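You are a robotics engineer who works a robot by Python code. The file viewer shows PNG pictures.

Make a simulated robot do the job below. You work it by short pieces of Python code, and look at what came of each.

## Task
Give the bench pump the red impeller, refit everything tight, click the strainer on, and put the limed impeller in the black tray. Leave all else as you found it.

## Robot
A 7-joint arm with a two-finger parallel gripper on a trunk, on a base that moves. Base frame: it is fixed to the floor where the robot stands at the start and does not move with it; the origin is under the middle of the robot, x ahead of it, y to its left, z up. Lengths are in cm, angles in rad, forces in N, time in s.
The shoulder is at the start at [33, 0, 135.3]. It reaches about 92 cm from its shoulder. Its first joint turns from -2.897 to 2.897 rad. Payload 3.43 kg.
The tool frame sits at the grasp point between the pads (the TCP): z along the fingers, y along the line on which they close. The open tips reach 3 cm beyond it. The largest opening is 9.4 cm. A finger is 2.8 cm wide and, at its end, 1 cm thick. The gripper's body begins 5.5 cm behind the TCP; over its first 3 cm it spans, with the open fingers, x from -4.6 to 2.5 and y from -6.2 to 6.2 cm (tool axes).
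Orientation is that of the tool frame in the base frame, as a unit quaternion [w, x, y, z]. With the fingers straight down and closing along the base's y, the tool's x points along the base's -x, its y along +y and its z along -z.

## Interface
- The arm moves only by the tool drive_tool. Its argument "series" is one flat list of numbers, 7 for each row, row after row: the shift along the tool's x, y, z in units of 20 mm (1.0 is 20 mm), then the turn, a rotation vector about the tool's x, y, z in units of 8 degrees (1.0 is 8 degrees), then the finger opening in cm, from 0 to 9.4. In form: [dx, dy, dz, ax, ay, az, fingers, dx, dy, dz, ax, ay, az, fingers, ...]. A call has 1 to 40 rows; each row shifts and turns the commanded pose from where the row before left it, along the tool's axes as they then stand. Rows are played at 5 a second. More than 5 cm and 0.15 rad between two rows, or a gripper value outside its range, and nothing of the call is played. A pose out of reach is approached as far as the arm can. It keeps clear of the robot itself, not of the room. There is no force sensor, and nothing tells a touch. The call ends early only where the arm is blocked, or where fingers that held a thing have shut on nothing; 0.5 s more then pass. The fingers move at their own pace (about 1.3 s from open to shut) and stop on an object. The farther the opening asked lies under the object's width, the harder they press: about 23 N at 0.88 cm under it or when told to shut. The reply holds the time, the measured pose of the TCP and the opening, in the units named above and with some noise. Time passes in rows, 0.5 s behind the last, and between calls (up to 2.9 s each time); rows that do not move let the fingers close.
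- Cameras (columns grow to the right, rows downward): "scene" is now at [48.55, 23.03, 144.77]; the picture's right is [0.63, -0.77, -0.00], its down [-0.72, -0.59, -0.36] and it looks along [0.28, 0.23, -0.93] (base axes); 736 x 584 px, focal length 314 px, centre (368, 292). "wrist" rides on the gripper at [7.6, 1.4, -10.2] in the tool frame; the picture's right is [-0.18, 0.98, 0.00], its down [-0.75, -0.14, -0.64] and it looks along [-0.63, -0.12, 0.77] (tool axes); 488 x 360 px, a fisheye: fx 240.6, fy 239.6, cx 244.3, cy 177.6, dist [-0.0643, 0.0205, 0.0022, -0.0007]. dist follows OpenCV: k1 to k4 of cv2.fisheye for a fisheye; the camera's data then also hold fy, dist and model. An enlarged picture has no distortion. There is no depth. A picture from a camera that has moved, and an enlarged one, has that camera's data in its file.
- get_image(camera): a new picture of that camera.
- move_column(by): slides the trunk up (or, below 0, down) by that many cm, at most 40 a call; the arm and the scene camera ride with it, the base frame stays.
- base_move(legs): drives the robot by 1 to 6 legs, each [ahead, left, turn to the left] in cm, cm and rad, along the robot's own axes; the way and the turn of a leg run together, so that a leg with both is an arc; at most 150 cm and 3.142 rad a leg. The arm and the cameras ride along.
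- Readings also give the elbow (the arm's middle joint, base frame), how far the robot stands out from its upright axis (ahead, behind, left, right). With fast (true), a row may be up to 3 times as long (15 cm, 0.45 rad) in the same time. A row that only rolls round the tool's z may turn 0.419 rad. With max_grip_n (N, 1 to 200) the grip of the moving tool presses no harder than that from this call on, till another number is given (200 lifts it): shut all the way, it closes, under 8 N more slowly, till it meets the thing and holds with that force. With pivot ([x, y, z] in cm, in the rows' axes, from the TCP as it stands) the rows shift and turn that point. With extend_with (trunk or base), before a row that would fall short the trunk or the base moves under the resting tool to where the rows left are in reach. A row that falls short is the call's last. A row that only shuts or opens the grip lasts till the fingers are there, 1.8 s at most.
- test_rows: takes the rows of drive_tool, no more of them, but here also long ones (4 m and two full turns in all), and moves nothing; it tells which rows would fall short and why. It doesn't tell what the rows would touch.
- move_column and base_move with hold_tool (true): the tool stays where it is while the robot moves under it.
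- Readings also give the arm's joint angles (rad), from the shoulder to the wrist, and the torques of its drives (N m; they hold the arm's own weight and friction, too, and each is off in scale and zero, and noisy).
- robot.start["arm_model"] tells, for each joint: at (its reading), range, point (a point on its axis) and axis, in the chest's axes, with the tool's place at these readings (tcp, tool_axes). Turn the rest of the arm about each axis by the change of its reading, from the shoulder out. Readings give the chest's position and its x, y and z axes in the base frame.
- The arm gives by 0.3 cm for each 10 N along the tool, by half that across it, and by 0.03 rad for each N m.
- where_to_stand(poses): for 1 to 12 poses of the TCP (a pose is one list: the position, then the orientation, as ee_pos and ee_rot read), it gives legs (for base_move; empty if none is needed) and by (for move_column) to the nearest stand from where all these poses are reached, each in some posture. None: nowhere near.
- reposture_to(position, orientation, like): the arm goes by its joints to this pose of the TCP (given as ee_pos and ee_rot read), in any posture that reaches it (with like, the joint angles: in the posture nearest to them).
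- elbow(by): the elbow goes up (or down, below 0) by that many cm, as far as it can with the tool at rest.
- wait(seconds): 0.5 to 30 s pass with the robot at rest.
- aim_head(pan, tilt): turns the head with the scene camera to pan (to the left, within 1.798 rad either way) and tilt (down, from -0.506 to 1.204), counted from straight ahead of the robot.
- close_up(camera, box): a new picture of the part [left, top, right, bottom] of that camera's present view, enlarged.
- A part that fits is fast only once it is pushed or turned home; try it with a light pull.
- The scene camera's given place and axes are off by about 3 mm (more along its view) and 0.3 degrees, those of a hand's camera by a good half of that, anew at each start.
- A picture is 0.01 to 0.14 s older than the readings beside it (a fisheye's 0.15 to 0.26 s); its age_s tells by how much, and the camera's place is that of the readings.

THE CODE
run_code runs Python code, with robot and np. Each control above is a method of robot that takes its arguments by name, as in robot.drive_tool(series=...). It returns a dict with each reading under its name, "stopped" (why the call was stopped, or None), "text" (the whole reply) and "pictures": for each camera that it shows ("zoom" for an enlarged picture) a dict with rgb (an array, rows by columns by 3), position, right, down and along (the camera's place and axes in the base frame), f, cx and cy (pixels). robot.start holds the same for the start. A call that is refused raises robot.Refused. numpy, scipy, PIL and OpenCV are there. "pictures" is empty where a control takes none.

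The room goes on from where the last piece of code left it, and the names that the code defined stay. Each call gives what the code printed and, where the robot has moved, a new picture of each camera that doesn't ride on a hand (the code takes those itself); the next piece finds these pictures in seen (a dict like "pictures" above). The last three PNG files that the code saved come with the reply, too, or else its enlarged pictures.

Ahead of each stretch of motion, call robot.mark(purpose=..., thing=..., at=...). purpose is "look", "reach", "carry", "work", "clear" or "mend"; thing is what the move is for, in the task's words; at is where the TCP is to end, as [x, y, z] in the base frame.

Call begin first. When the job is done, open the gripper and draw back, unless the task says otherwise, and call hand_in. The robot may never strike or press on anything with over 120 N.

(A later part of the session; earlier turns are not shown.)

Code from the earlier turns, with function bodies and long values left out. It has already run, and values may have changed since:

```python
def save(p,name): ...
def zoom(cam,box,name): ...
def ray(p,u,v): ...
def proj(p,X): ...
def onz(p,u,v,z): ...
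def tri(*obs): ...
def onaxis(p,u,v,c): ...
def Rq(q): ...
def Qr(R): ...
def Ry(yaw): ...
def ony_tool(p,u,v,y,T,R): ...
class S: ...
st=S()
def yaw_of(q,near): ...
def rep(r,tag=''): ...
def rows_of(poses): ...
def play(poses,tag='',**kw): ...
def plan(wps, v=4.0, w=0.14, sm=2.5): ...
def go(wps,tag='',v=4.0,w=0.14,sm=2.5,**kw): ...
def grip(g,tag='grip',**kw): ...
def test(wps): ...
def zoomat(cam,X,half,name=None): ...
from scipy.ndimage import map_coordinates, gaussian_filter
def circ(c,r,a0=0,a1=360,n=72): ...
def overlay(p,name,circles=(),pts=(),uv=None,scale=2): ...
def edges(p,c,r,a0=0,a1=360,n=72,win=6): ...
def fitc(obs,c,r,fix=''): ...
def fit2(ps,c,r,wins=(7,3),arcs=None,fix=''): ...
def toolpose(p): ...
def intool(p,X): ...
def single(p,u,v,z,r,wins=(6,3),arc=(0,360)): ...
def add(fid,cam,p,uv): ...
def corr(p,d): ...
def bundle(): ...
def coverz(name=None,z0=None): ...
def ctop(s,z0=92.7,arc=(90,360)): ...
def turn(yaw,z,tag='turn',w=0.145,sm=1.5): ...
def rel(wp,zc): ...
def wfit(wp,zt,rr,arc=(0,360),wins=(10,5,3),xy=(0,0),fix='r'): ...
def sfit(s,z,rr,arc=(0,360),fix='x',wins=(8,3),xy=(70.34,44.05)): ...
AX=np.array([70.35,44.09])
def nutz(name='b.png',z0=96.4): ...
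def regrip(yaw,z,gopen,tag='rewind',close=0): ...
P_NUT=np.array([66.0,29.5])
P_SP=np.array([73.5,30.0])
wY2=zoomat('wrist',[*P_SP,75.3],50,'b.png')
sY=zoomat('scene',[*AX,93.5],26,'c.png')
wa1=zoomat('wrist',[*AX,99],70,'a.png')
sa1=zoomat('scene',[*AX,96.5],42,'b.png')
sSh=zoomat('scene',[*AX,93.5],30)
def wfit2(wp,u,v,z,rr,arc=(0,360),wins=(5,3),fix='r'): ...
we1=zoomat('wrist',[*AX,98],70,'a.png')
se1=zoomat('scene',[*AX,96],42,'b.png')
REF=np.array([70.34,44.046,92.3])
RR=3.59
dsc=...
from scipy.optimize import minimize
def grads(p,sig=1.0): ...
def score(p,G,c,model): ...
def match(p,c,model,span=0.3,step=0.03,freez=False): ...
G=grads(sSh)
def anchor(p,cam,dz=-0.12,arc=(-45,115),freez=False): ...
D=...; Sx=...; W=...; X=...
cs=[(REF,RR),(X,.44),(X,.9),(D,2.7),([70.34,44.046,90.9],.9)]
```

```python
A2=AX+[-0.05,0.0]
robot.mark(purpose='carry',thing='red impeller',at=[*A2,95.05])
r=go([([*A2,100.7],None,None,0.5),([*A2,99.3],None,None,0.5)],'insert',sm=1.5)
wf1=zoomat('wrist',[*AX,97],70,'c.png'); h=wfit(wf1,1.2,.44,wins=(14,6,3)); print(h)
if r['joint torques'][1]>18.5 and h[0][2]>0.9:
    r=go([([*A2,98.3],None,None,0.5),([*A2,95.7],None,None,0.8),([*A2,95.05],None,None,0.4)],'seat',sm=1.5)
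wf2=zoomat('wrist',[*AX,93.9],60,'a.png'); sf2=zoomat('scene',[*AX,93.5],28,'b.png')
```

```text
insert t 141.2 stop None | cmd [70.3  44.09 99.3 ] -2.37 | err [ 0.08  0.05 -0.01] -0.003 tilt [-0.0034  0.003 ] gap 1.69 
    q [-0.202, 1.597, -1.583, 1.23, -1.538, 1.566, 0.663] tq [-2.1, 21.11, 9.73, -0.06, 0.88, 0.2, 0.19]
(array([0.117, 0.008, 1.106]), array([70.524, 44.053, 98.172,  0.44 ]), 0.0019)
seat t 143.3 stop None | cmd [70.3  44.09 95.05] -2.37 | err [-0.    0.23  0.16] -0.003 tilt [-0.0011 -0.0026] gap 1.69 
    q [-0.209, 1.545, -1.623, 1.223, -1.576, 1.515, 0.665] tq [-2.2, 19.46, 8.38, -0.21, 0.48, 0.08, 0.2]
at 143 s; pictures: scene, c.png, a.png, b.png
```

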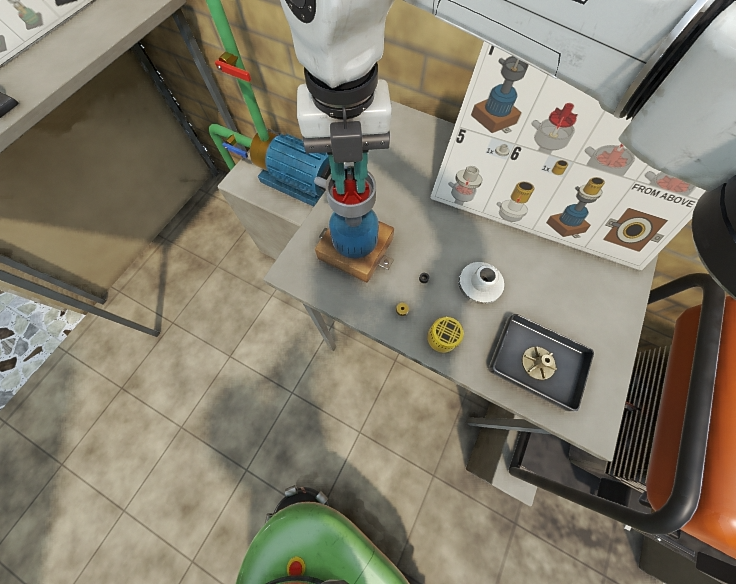

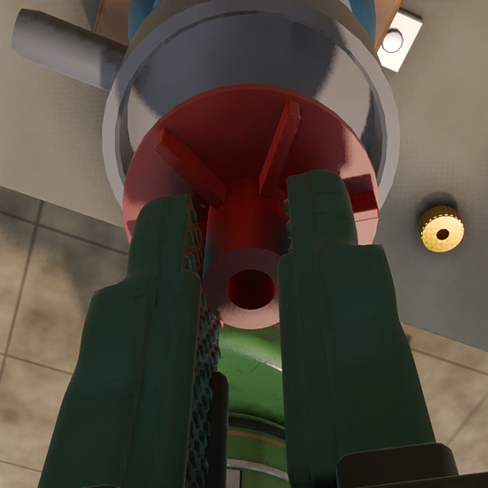

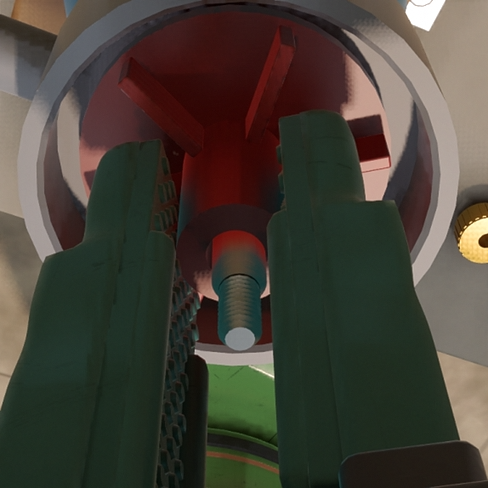

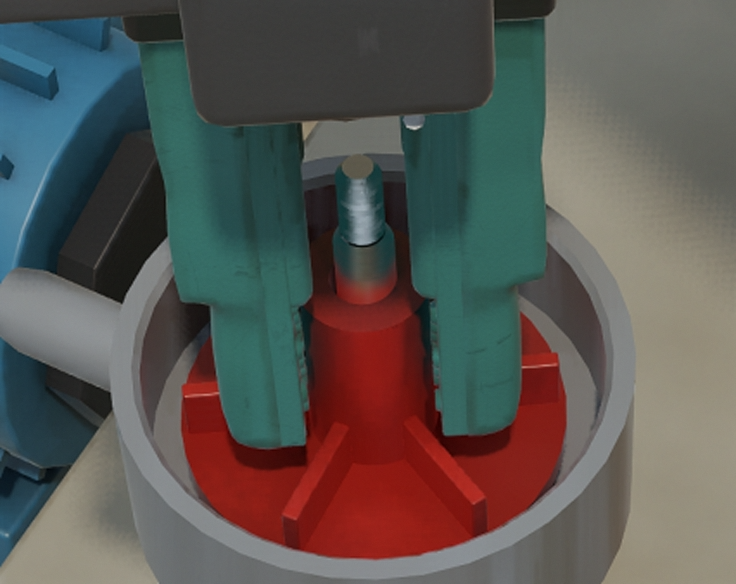

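```python
ssp=zoomat('scene',[*P_SP,75],14); snut=zoomat('scene',[*P_NUT,75.3],14)
print('spacer',match(ssp,[*P_SP,75.17],[(0,.9,0,360),(0,.54,0,360),(-1,.9,130,260)]),'nut',match(snut,[*P_NUT,75.55],[(0,.335,0,360),(0,1.05,0,360)]))
print(wfit2(wY2,237,247,75.2,.54))
robot.mark(purpose='clear',thing='red impeller',at=[*A2,100.5])
r=grip(2.8)
robot.mark(purpose='reach',thing='spacer',at=[*P_SP,77.3])
r=go([([*A2,100.3],None,2.8,2.2),([70.8,42.3,101.3],None,2.8,2.5),([72.5,34,100.3],None,3.3),([*P_SP,92],None,3.3),([*P_SP,79.3],None,3.3,3.5)],'tosp')
wg1=zoomat('wrist',[*P_SP,75.2],45,'a.png'); sg1=zoomat('scene',[*AX,93.5],26,'b.png')
print(sfit(sg1,93.9,.9,(100,350),'z',wins=(5,3)),sfit(sY,93.9,.9,(100,350),'z',wins=(5,3)))
c,s=match(wg1,[*P_SP,75.25],[(0,.9,0,360),(0,.54,0,360),(-1,.9,-20,100)],freez=True); print(c,s,intool(wg1,c))
overlay(wg1,'a.png',[(c,.9),(c,.54),(c-[0,0,1],.9)])
```

```text
spacer (array([73.455, 29.948, 75.17 ]), np.float64(0.873)) nut (array([65.865, 29.345, 75.55 ]), np.float64(1.091))
(array([0.227, 0.014, 2.187]), array([73.633, 30.201, 75.481,  0.54 ]), 0.0011)
grip t 144.1 stop None | cmd [70.3  44.09 95.05] -2.37 | err [-0.01  0.1  -0.05] -0.003 tilt [-0.003  -0.0034] gap 2.81 
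    q [-0.209, 1.543, -1.625, 1.222, -1.578, 1.515, 0.665] tq [-1.78, 21.6, 9.76, 0.41, 0.79, 0.18, 0.25]
tosp t 147.3 stop None | cmd [73.5 30.  79.3] -2.37 | err [0.09 0.19 0.06] -0.003 tilt [0. 0.] gap 3.33 
    q [0.134, 1.326, -1.799, 1.419, -1.787, 1.312, 0.574] tq [-1.05, 18.3, 9.14, 1.88, 0.73, 0.16, 0.19]
(array([70.312, 44.082, 93.9  ,  0.899]), 0.0016) (array([70.371, 44.018, 93.9  ,  0.901]), 0.0016)
[73.578 30.251 75.057] 1.016 [0.116 0.129 4.282]
at 147 s; pictures: scene, b.png, a.png
```

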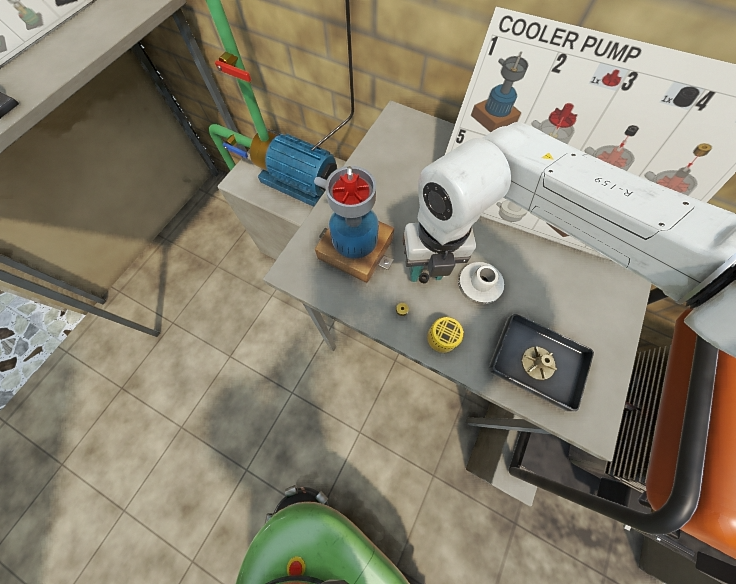

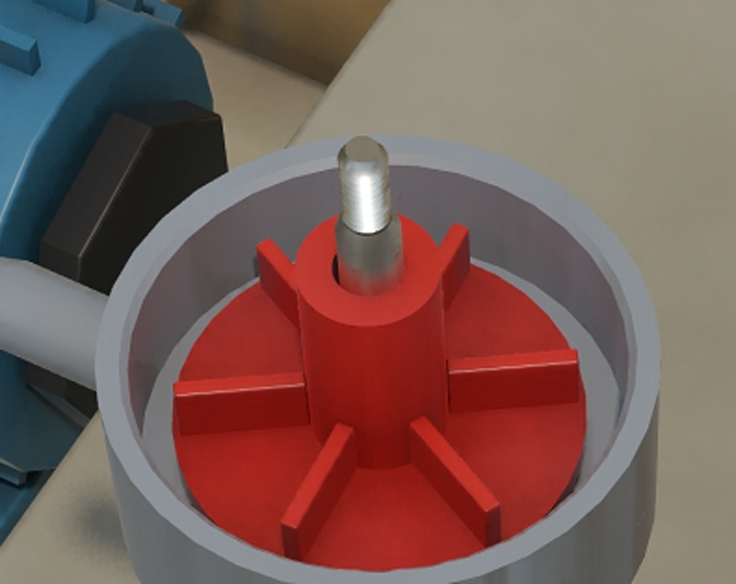

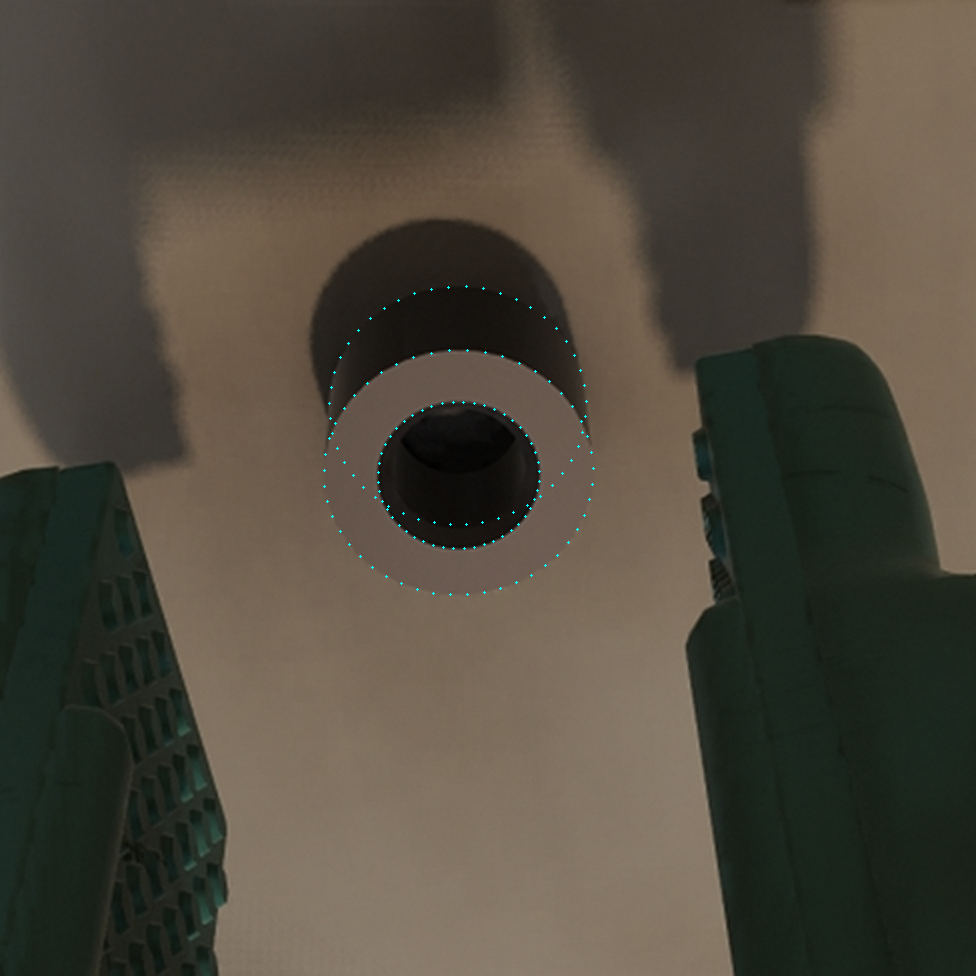

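```python
P=P_SP+Ry(st.yaw).apply([0.12,0.09,0])[:2]
r=go([([*P,77.3],None,2.9,1.2)],'down',sm=1.5)
r=grip(0); assert 1.4<r['finger_gap']<1.9
robot.mark(purpose='carry',thing='spacer',at=[*AX,96.95])
r=go([([*P,81],None,None,2.5),([*P,92],None,None),([72.5,34,100.5],None,None),([*AX,101.3],None,None),([*AX,99.8],None,None,1.0)],'carry')
wh1=zoomat('wrist',[*AX,95.5],65); sh1=zoomat('scene',[*AX,94.8],38)
def locate(wp,sp,zt,mw,ms,span=0.3):
    W=anchor(wp,'w');Sx=anchor(sp,'s'); T,Rm=toolpose(W); X=T+Rm.apply([0,0,zt])
    cw,s1=match(W,X,mw,span);cs_,s2=match(Sx,X,ms,span)
    X,e=tri((W,*proj(W,cw)[0]),(Sx,*proj(Sx,cs_)[0])); print('part',X,e,s1,s2,'off',(X[:2]-REF[:2]).round(3),'in tool',intool(W,X))
    cs=[(REF,RR)]+[(X+[0,0,m[0]],m[1]) for m in mw]+[([*REF[:2],95.9],.2)]
    overlay(W,'a.png',cs); overlay(Sx,'b.png',cs); return X
X=locate(wh1,sh1,2.1,[(0,.9,0,360),(0,.54,0,360),(-1,.9,-20,100)],[(0,.9,0,360),(0,.54,0,360),(-1,.9,160,290)])
```

```text
down t 148.5 stop None | cmd [73.65 30.02 77.3 ] -2.37 | err [-0.05  0.09 -0.05] -0.003 tilt [0. 0.] gap 3.01 
    q [0.127, 1.297, -1.819, 1.384, -1.806, 1.285, 0.557] tq [-1.37, 18.98, 9.36, 1.51, 0.78, 0.19, 0.14]
grip t 149.5 stop None | cmd [73.65 30.02 77.3 ] -2.37 | err [-0.12  0.15 -0.01] -0.003 tilt [0. 0.] gap 1.59 
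    q [0.127, 1.297, -1.819, 1.384, -1.805, 1.285, 0.557] tq [-2.1, 18.38, 8.89, 1.92, 0.78, 0.23, 0.24]
carry t 152.8 stop None | cmd [70.35 44.09 99.8 ] -2.37 | err [ 0.05  0.11 -0.08] -0.003 tilt [0. 0.] gap 1.59 
    q [-0.204, 1.609, -1.585, 1.23, -1.531, 1.571, 0.667] tq [-1.41, 21.05, 9.43, 0.19, 0.73, 0.14, 0.28]
 anchor w [-0.089 -0.101 -0.12 ] 0.93
 anchor s [ 0.002 -0.     0.   ] 0.96
part [70.31 44.05 97.52] [0.0, 0.0] 1.099 0.955 off [-0.03   0.004] in tool [-0.015 -0.007  2.091]
at 153 s; pictures: scene, a.png, b.png
```

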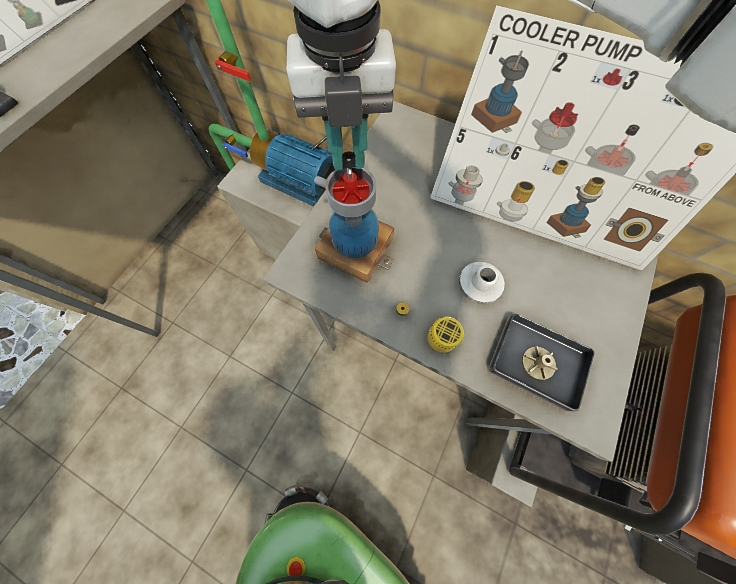

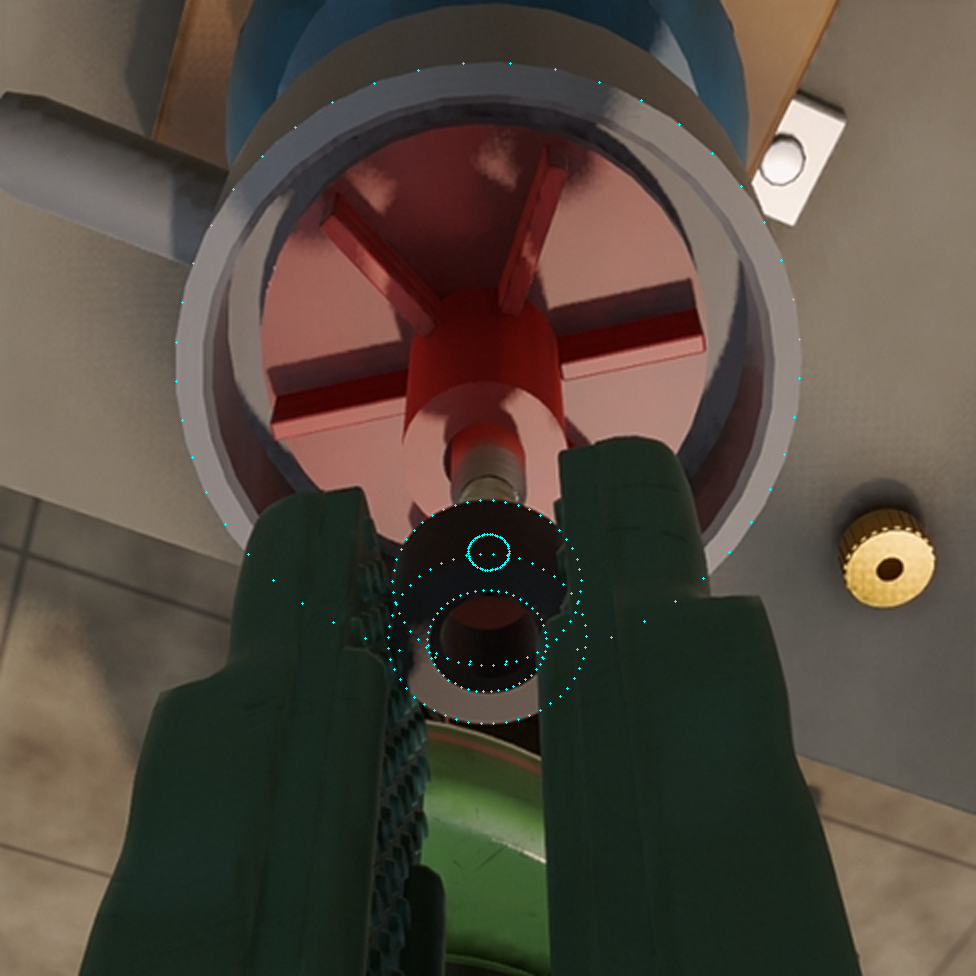

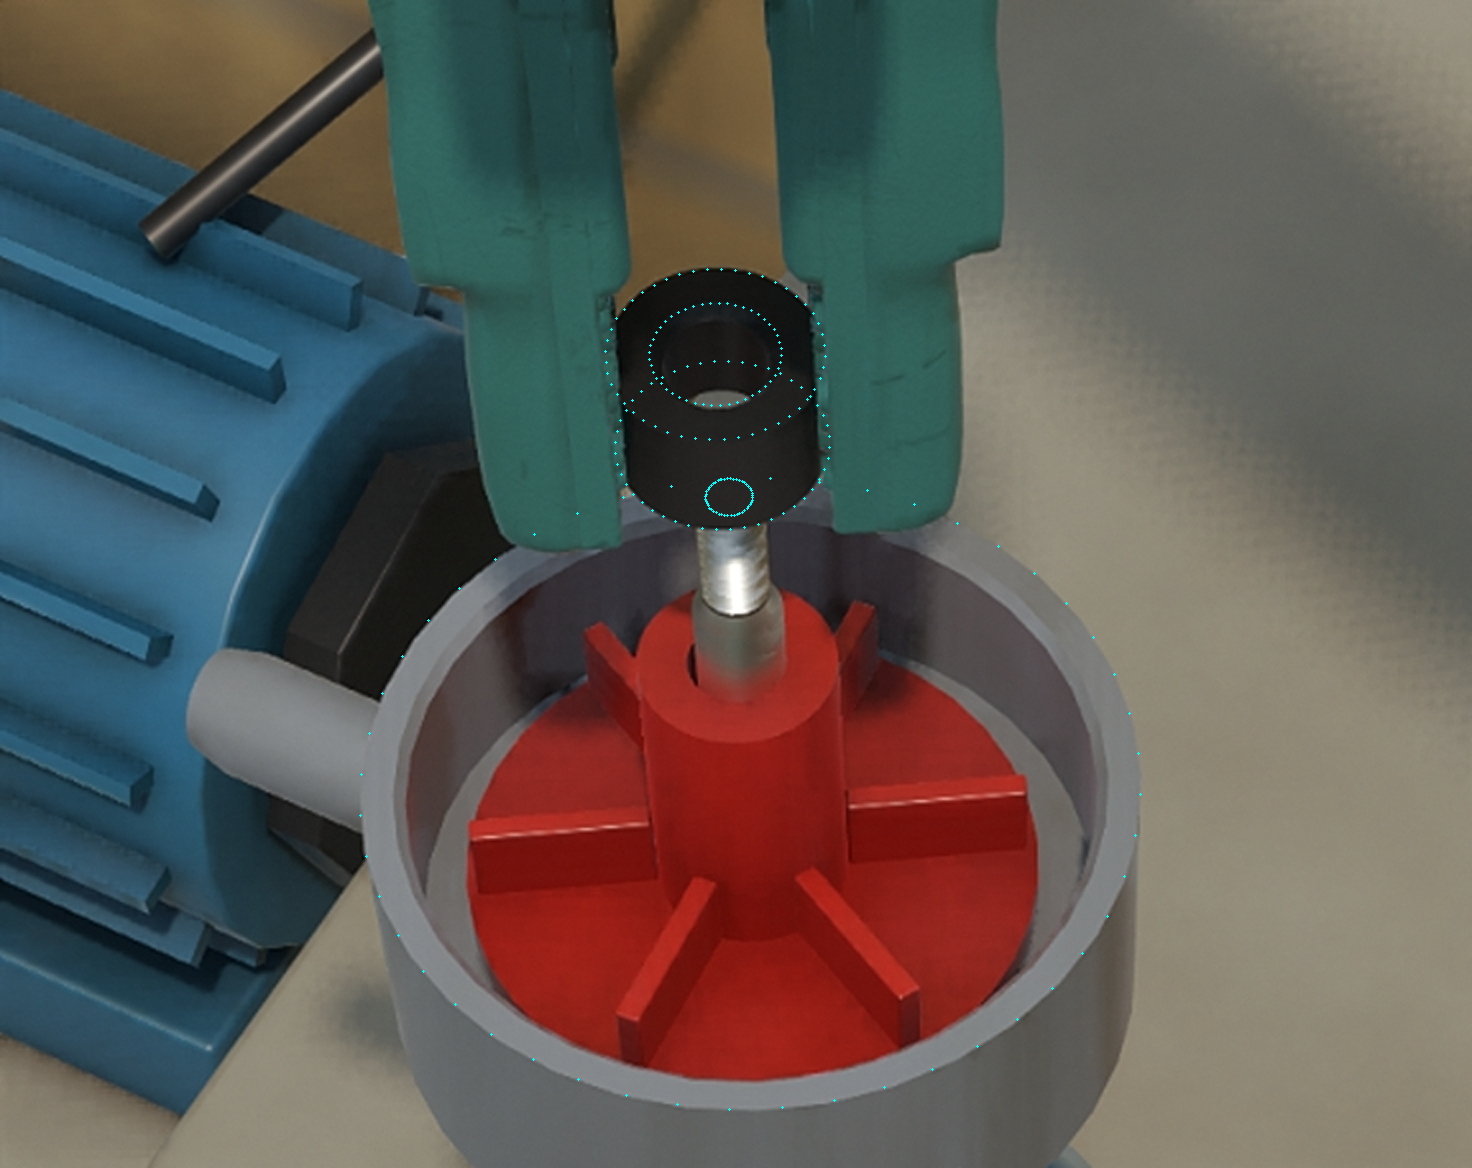

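```python
A3=AX+[0.03,0]
robot.mark(purpose='carry',thing='spacer',at=[*A3,96.98])
r=go([([*A3,99.4],None,None,0.5),([*A3,96.98],None,None,0.5)],'seat',sm=1.5)
wi1=zoomat('wrist',[*AX,94.5],75); si1=zoomat('scene',[*AX,93.8],36)
MSPW=[(0,.9,0,360),(0,.54,0,360),(-1,.9,-20,100)];MSPS=[(0,.9,0,360),(0,.54,0,360),(-1,.9,160,290)]
X=locate(wi1,si1,2.1,MSPW,MSPS)
```

```text
seat t 154.5 stop None | cmd [70.38 44.09 96.98] -2.37 | err [0.11 0.11 0.13] -0.003 tilt [0. 0.] gap 1.59 
    q [-0.206, 1.574, -1.609, 1.225, -1.555, 1.536, 0.663] tq [-2.32, 19.7, 8.43, -0.5, 0.53, -0.04, 0.19]
 anchor w [-0.084 -0.146 -0.12 ] 0.898
 anchor s [-0.     0.011 -0.   ] 0.944
part [70.35 44.03 94.98] [0.01, 0.01] 0.837 0.831 off [ 0.01  -0.016] in tool [-0.01   0.005  2.087]
at 155 s; pictures: scene, a.png, b.png
```

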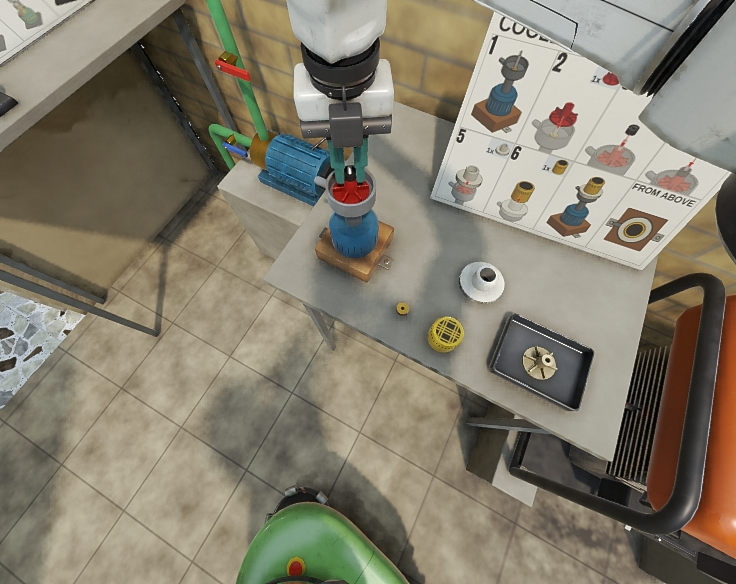

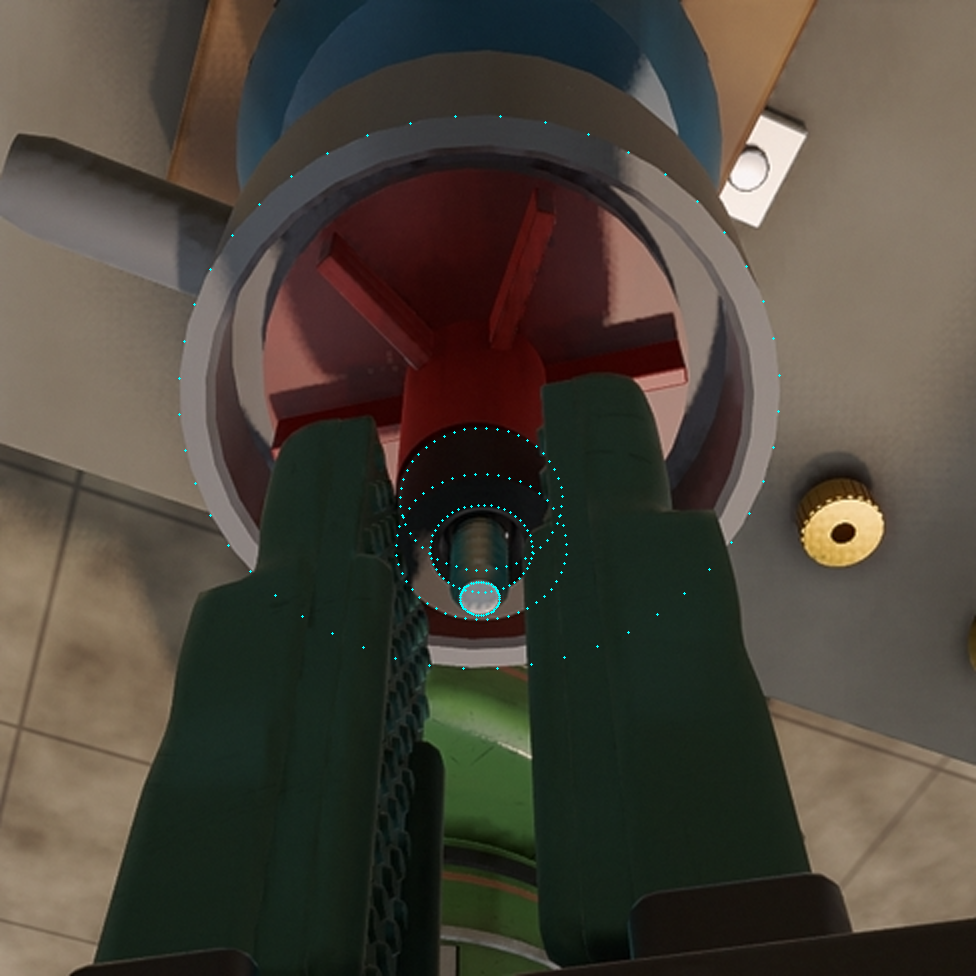

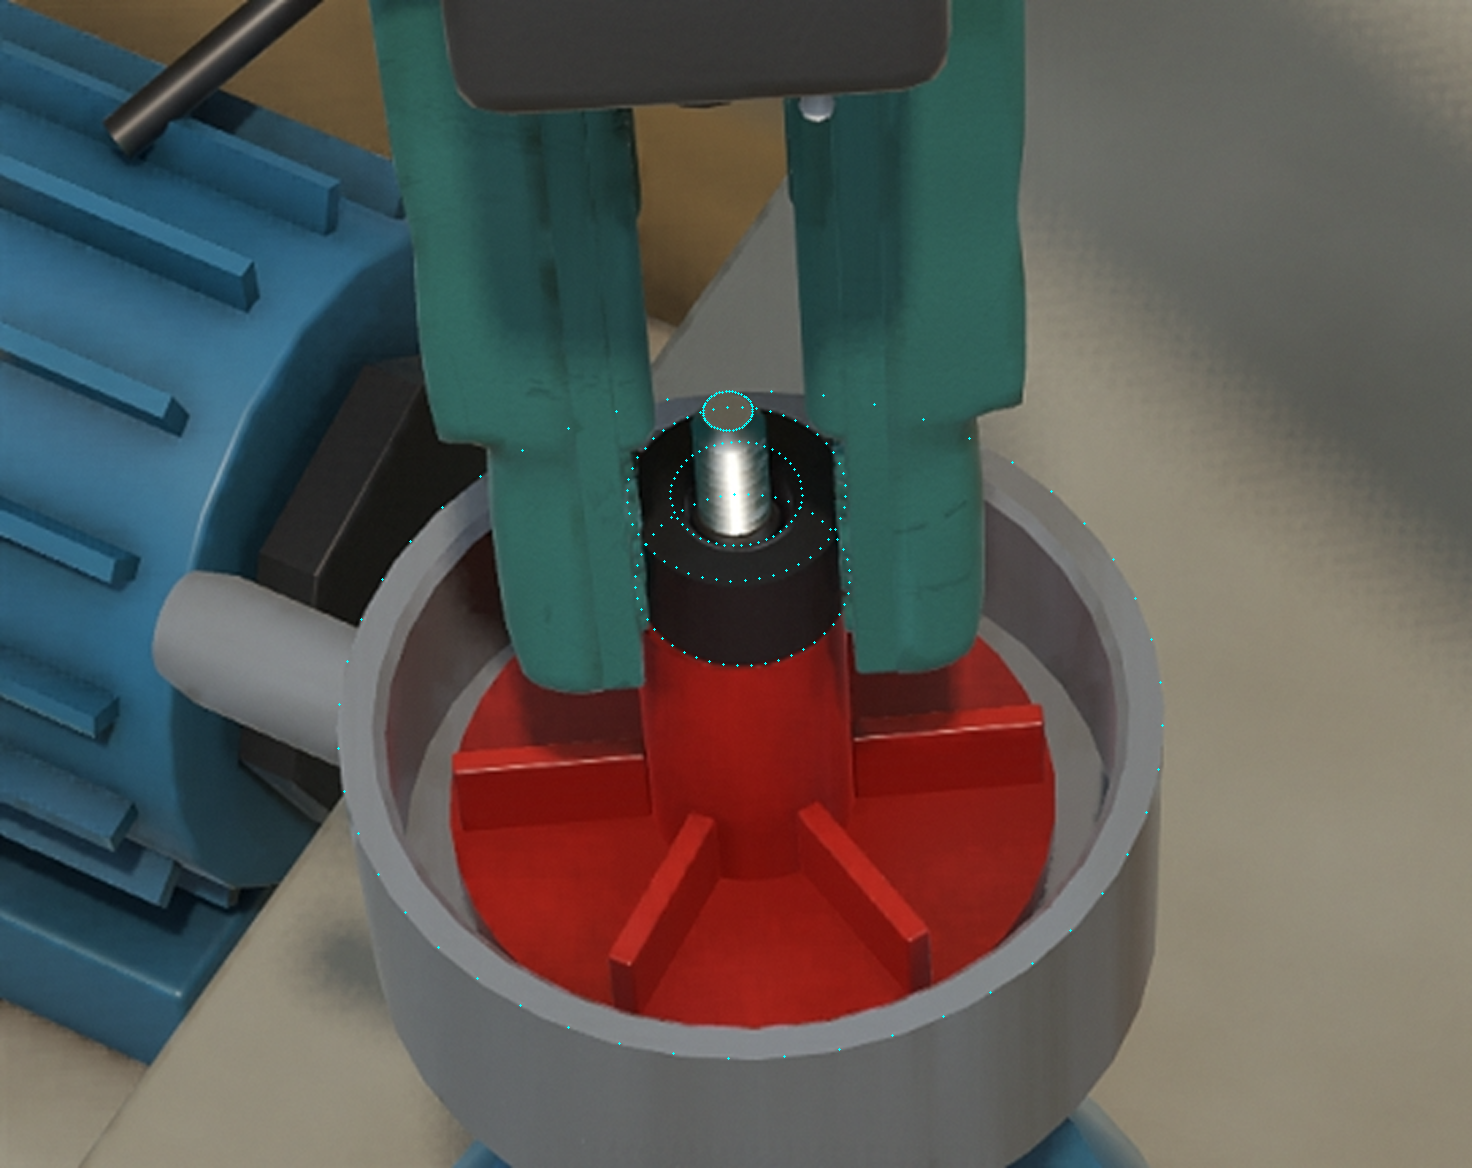

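```python
robot.mark(purpose='clear',thing='spacer',at=[*A3,100.5])
r=grip(3.0)
PN=np.array([65.97,29.48])
robot.mark(purpose='reach',thing='nut',at=[*PN,77.35])
r=go([([*A3,100.3],None,3.0,2.0),([69.9,42.3,101.3],-2.25,3.4,2.5),([67,33.5,100],-1.55,3.6),([*PN,91],-0.95,3.6),([*PN,86],-0.8,3.6),([*PN,79.5],-0.8,3.6,3.2)],'tonut')
wj1=zoomat('wrist',[*PN,75.4],45); sj1=zoomat('scene',[*AX,93.5],26,'b.png')
def az(): return np.degrees(st.yaw)+170
MN=lambda a:[(0,.335,0,360),(0,1.05,0,360)]
c,s=match(wj1,[*PN,75.6],MN(az()),freez=True); print(c,s,intool(wj1,c)); c2,s=match(wj1,[*PN,75.6],MN(az())); print(c2,s,intool(wj1,c2))
overlay(wj1,'a.png',[(c,.335),(c,1.05),(c-[0,0,1.3],1.1)])
```

```text
grip t 155.5 stop None | cmd [70.38 44.09 96.98] -2.37 | err [ 0.08  0.25 -0.01] -0.003 tilt [-0.0019 -0.0008] gap 3.0 
    q [-0.208, 1.573, -1.609, 1.223, -1.555, 1.536, 0.663] tq [-1.82, 21.31, 9.78, 0.29, 0.81, 0.23, 0.24]
tonut t 159.6 stop None | cmd [65.97 29.48 79.5 ] -0.8 | err [-0.02  0.09 -0.08] 0.001 tilt [-0.0037  0.0016] gap 3.41 
    q [0.157, 1.333, -1.852, 1.663, -1.84, 1.321, -0.766] tq [-1.77, 16.18, 9.33, 1.97, 0.79, 0.13, 0.21]
[65.927 29.619 75.488] 1.13 [-0.071 -0.058  3.897]
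[65.893 29.669 75.6  ] 1.106 [-0.011 -0.048  3.785]
at 160 s; pictures: scene, b.png, a.png
```

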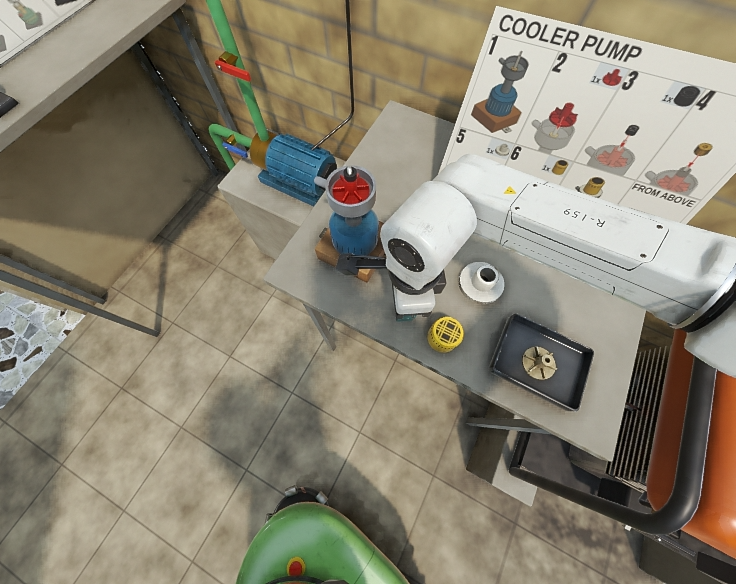

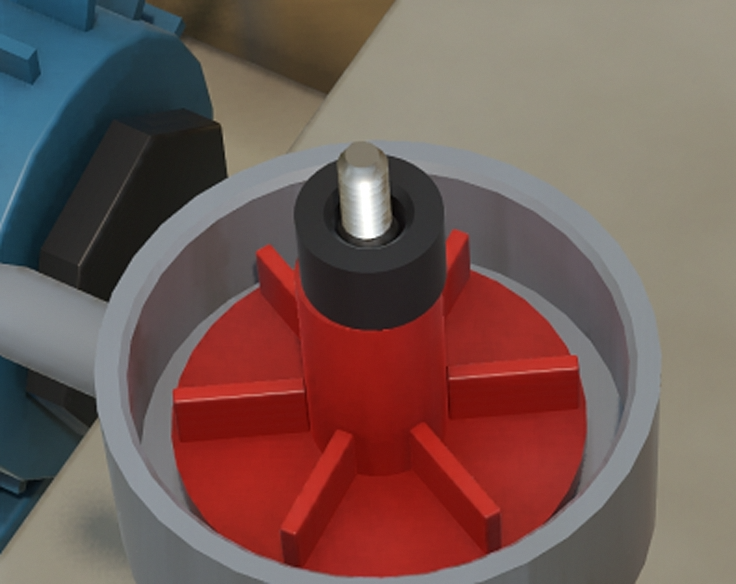

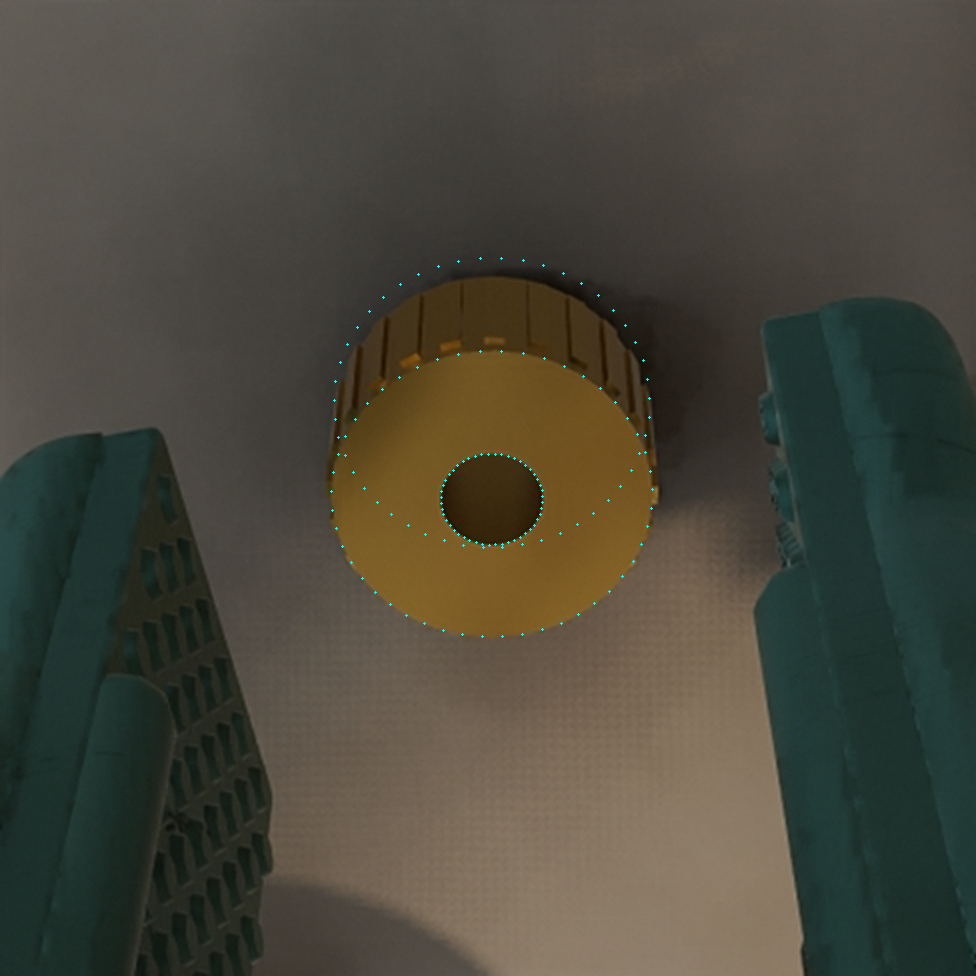

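```python
P=PN+Ry(st.yaw).apply([-0.02,-0.05,0])[:2]
r=go([([*P,77.3],None,3.4,1.2)],'down',sm=1.5)
r=grip(0); assert 1.8<r['finger_gap']<2.2
wk0=zoomat('wrist',[*P,75.4],45,'c.png'); c,s=match(wk0,[*P,75.55],MN(0),freez=True); tn=intool(wk0,c); print(c,s,tn)
robot.mark(purpose='carry',thing='nut',at=[*AX,98.3])
r=go([([*P,81],None,None,2.5),([*P,92],-0.35,None),([67,33.5,100.5],0.05,None),([*AX,101.3],0.35,None),([*AX,99.6],0.35,None,1.0)],'carry')
wk1=zoomat('wrist',[*AX,95.5],65); sk1=zoomat('scene',[*AX,94.8],38)
def locate(wp,sp,zt,mw,ms,span=0.3):
    a=az(); W=anchor(wp,'w',arc=(a-80,a+80));Sx=anchor(sp,'s'); T,Rm=toolpose(W); X=T+Rm.apply([0,0,zt])
    cw,s1=match(W,X,mw,span);cs_,s2=match(Sx,X,ms,span); cf,s3=match(W,X,mw,span,freez=True)
    X,e=tri((W,*proj(W,cw)[0]),(Sx,*proj(Sx,cs_)[0])); print('part',X,e,s1,s2,'off',(X[:2]-REF[:2]).round(3),'in tool',intool(W,X),'\n wrist only',cf,s3,intool(W,cf),'scene at that z',onz(Sx,*proj(Sx,cs_)[0],cf[2]).round(3))
    cs=[(REF,RR)]+[(X+[0,0,m[0]],m[1]) for m in mw]+[([*REF[:2],95.9],.2)]
    overlay(W,'a.png',cs); overlay(Sx,'b.png',cs); return X
X=locate(wk1,sk1,tn[2],MN(0),MN(0))
```

```text
down t 160.7 stop None | cmd [65.95 29.43 77.3 ] -0.8 | err [-0.15  0.1  -0.06] -0.006 tilt [-0.0018  0.0008] gap 3.41 
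    q [0.15, 1.304, -1.878, 1.634, -1.866, 1.292, -0.773] tq [-1.96, 15.99, 8.96, 1.94, 0.75, 0.15, 0.19]
grip t 161.6 stop None | cmd [65.95 29.43 77.3 ] -0.8 | err [-0.12  0.11 -0.05] -0.006 tilt [-0.0018  0.0008] gap 1.97 
    q [0.15, 1.304, -1.878, 1.632, -1.866, 1.293, -0.775] tq [-1.76, 16.76, 9.36, 2.42, 0.84, 0.24, 0.21]
[65.956 29.565 75.652] 1.052 [-0.081  0.01   1.595]
carry t 165.1 stop None | cmd [70.35 44.09 99.6 ] 0.35 | err [-0.06  0.2  -0.1 ] -0.006 tilt [-0.002  -0.0003] gap 1.96 
    q [-0.206, 1.621, -1.609, 1.229, -1.508, 1.552, -2.054] tq [-1.29, 21.05, 9.63, -0.19, 0.81, 0.14, 0.23]
 anchor w [ 0.181 -0.072 -0.12 ] 0.974
 anchor s [-0.001  0.001  0.   ] 0.953
part [70.4  44.21 97.9 ] [0.02, 0.02] 0.723 0.694 off [0.06  0.164] in tool [-0.069  0.018  1.611] 
 wrist only [70.456 44.211 97.852] 0.727 [-0.122  0.     1.659] scene at that z [70.408 44.231 97.852]
at 165 s; pictures: scene, c.png, a.png, b.png
```

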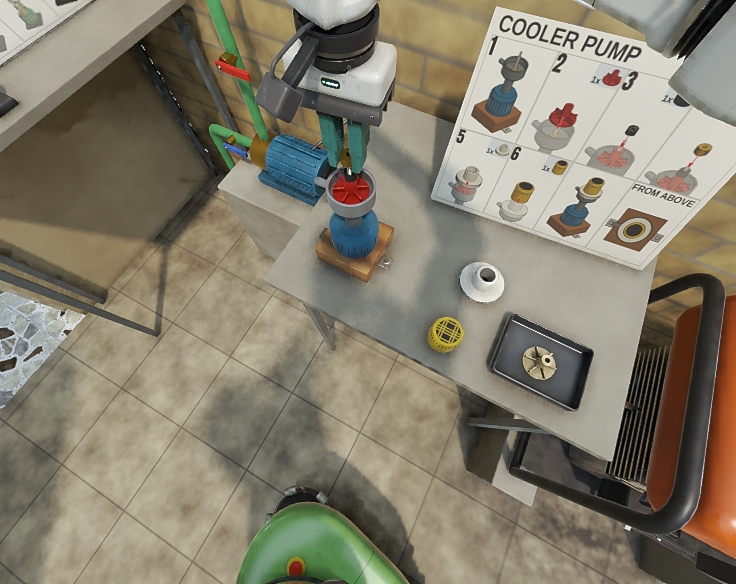

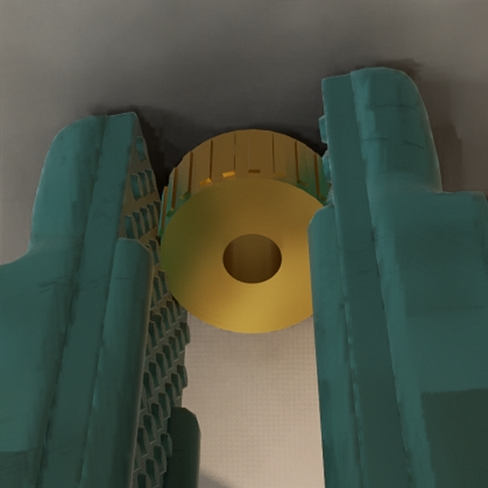

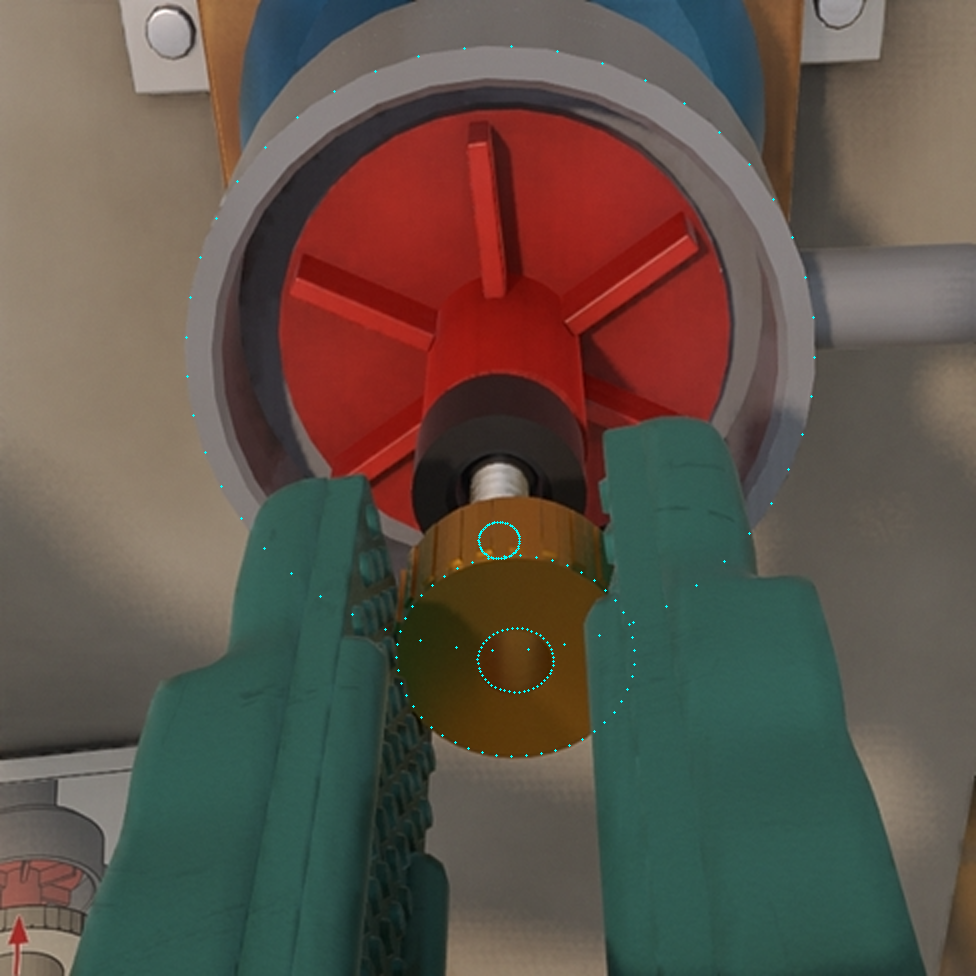

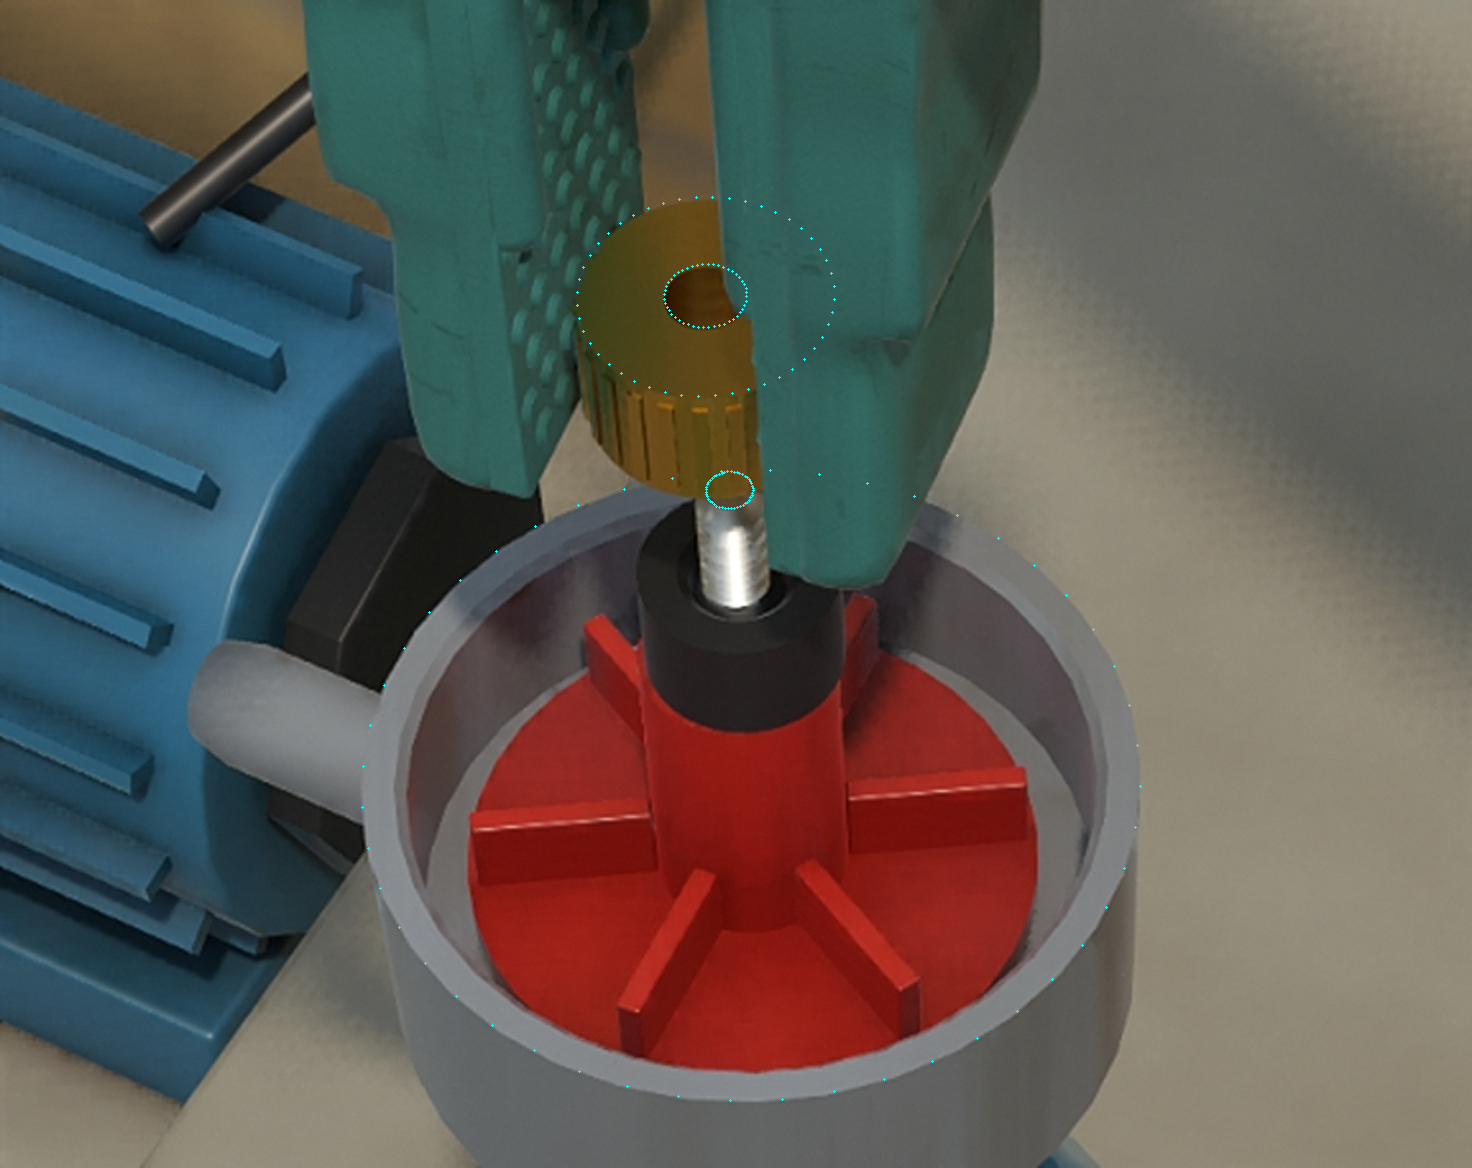

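```python
A4=AX+[-0.07,-0.17]
r=go([([*A4,99.1],None,None,0.4)],'align',sm=1.2)
wk1=zoomat('wrist',[*AX,95.5],65); sk1=zoomat('scene',[*AX,94.8],38)
X=locate(wk1,sk1,tn[2],MN(0),MN(0))
```

```text
align t 166.0 stop None | cmd [70.28 43.92 99.1 ] 0.35 | err [ 0.01  0.09 -0.03] -0.006 tilt [-0.0039 -0.0007] gap 1.96 
    q [-0.201, 1.613, -1.614, 1.237, -1.513, 1.543, -2.053] tq [-1.62, 21.2, 9.69, -0.62, 0.85, 0.18, 0.18]
 anchor w [ 0.075 -0.104 -0.12 ] 0.945
 anchor s [ 0.003 -0.005  0.   ] 0.953
part [70.36 43.97 97.25] [0.01, 0.01] 0.877 0.75 off [ 0.02  -0.076] in tool [-0.144 -0.003  1.717] 
 wrist only [70.344 43.965 97.295] 0.884 [-0.127 -0.002  1.672] scene at that z [70.314 43.94  97.295]
at 166 s; pictures: scene, a.png, b.png
```

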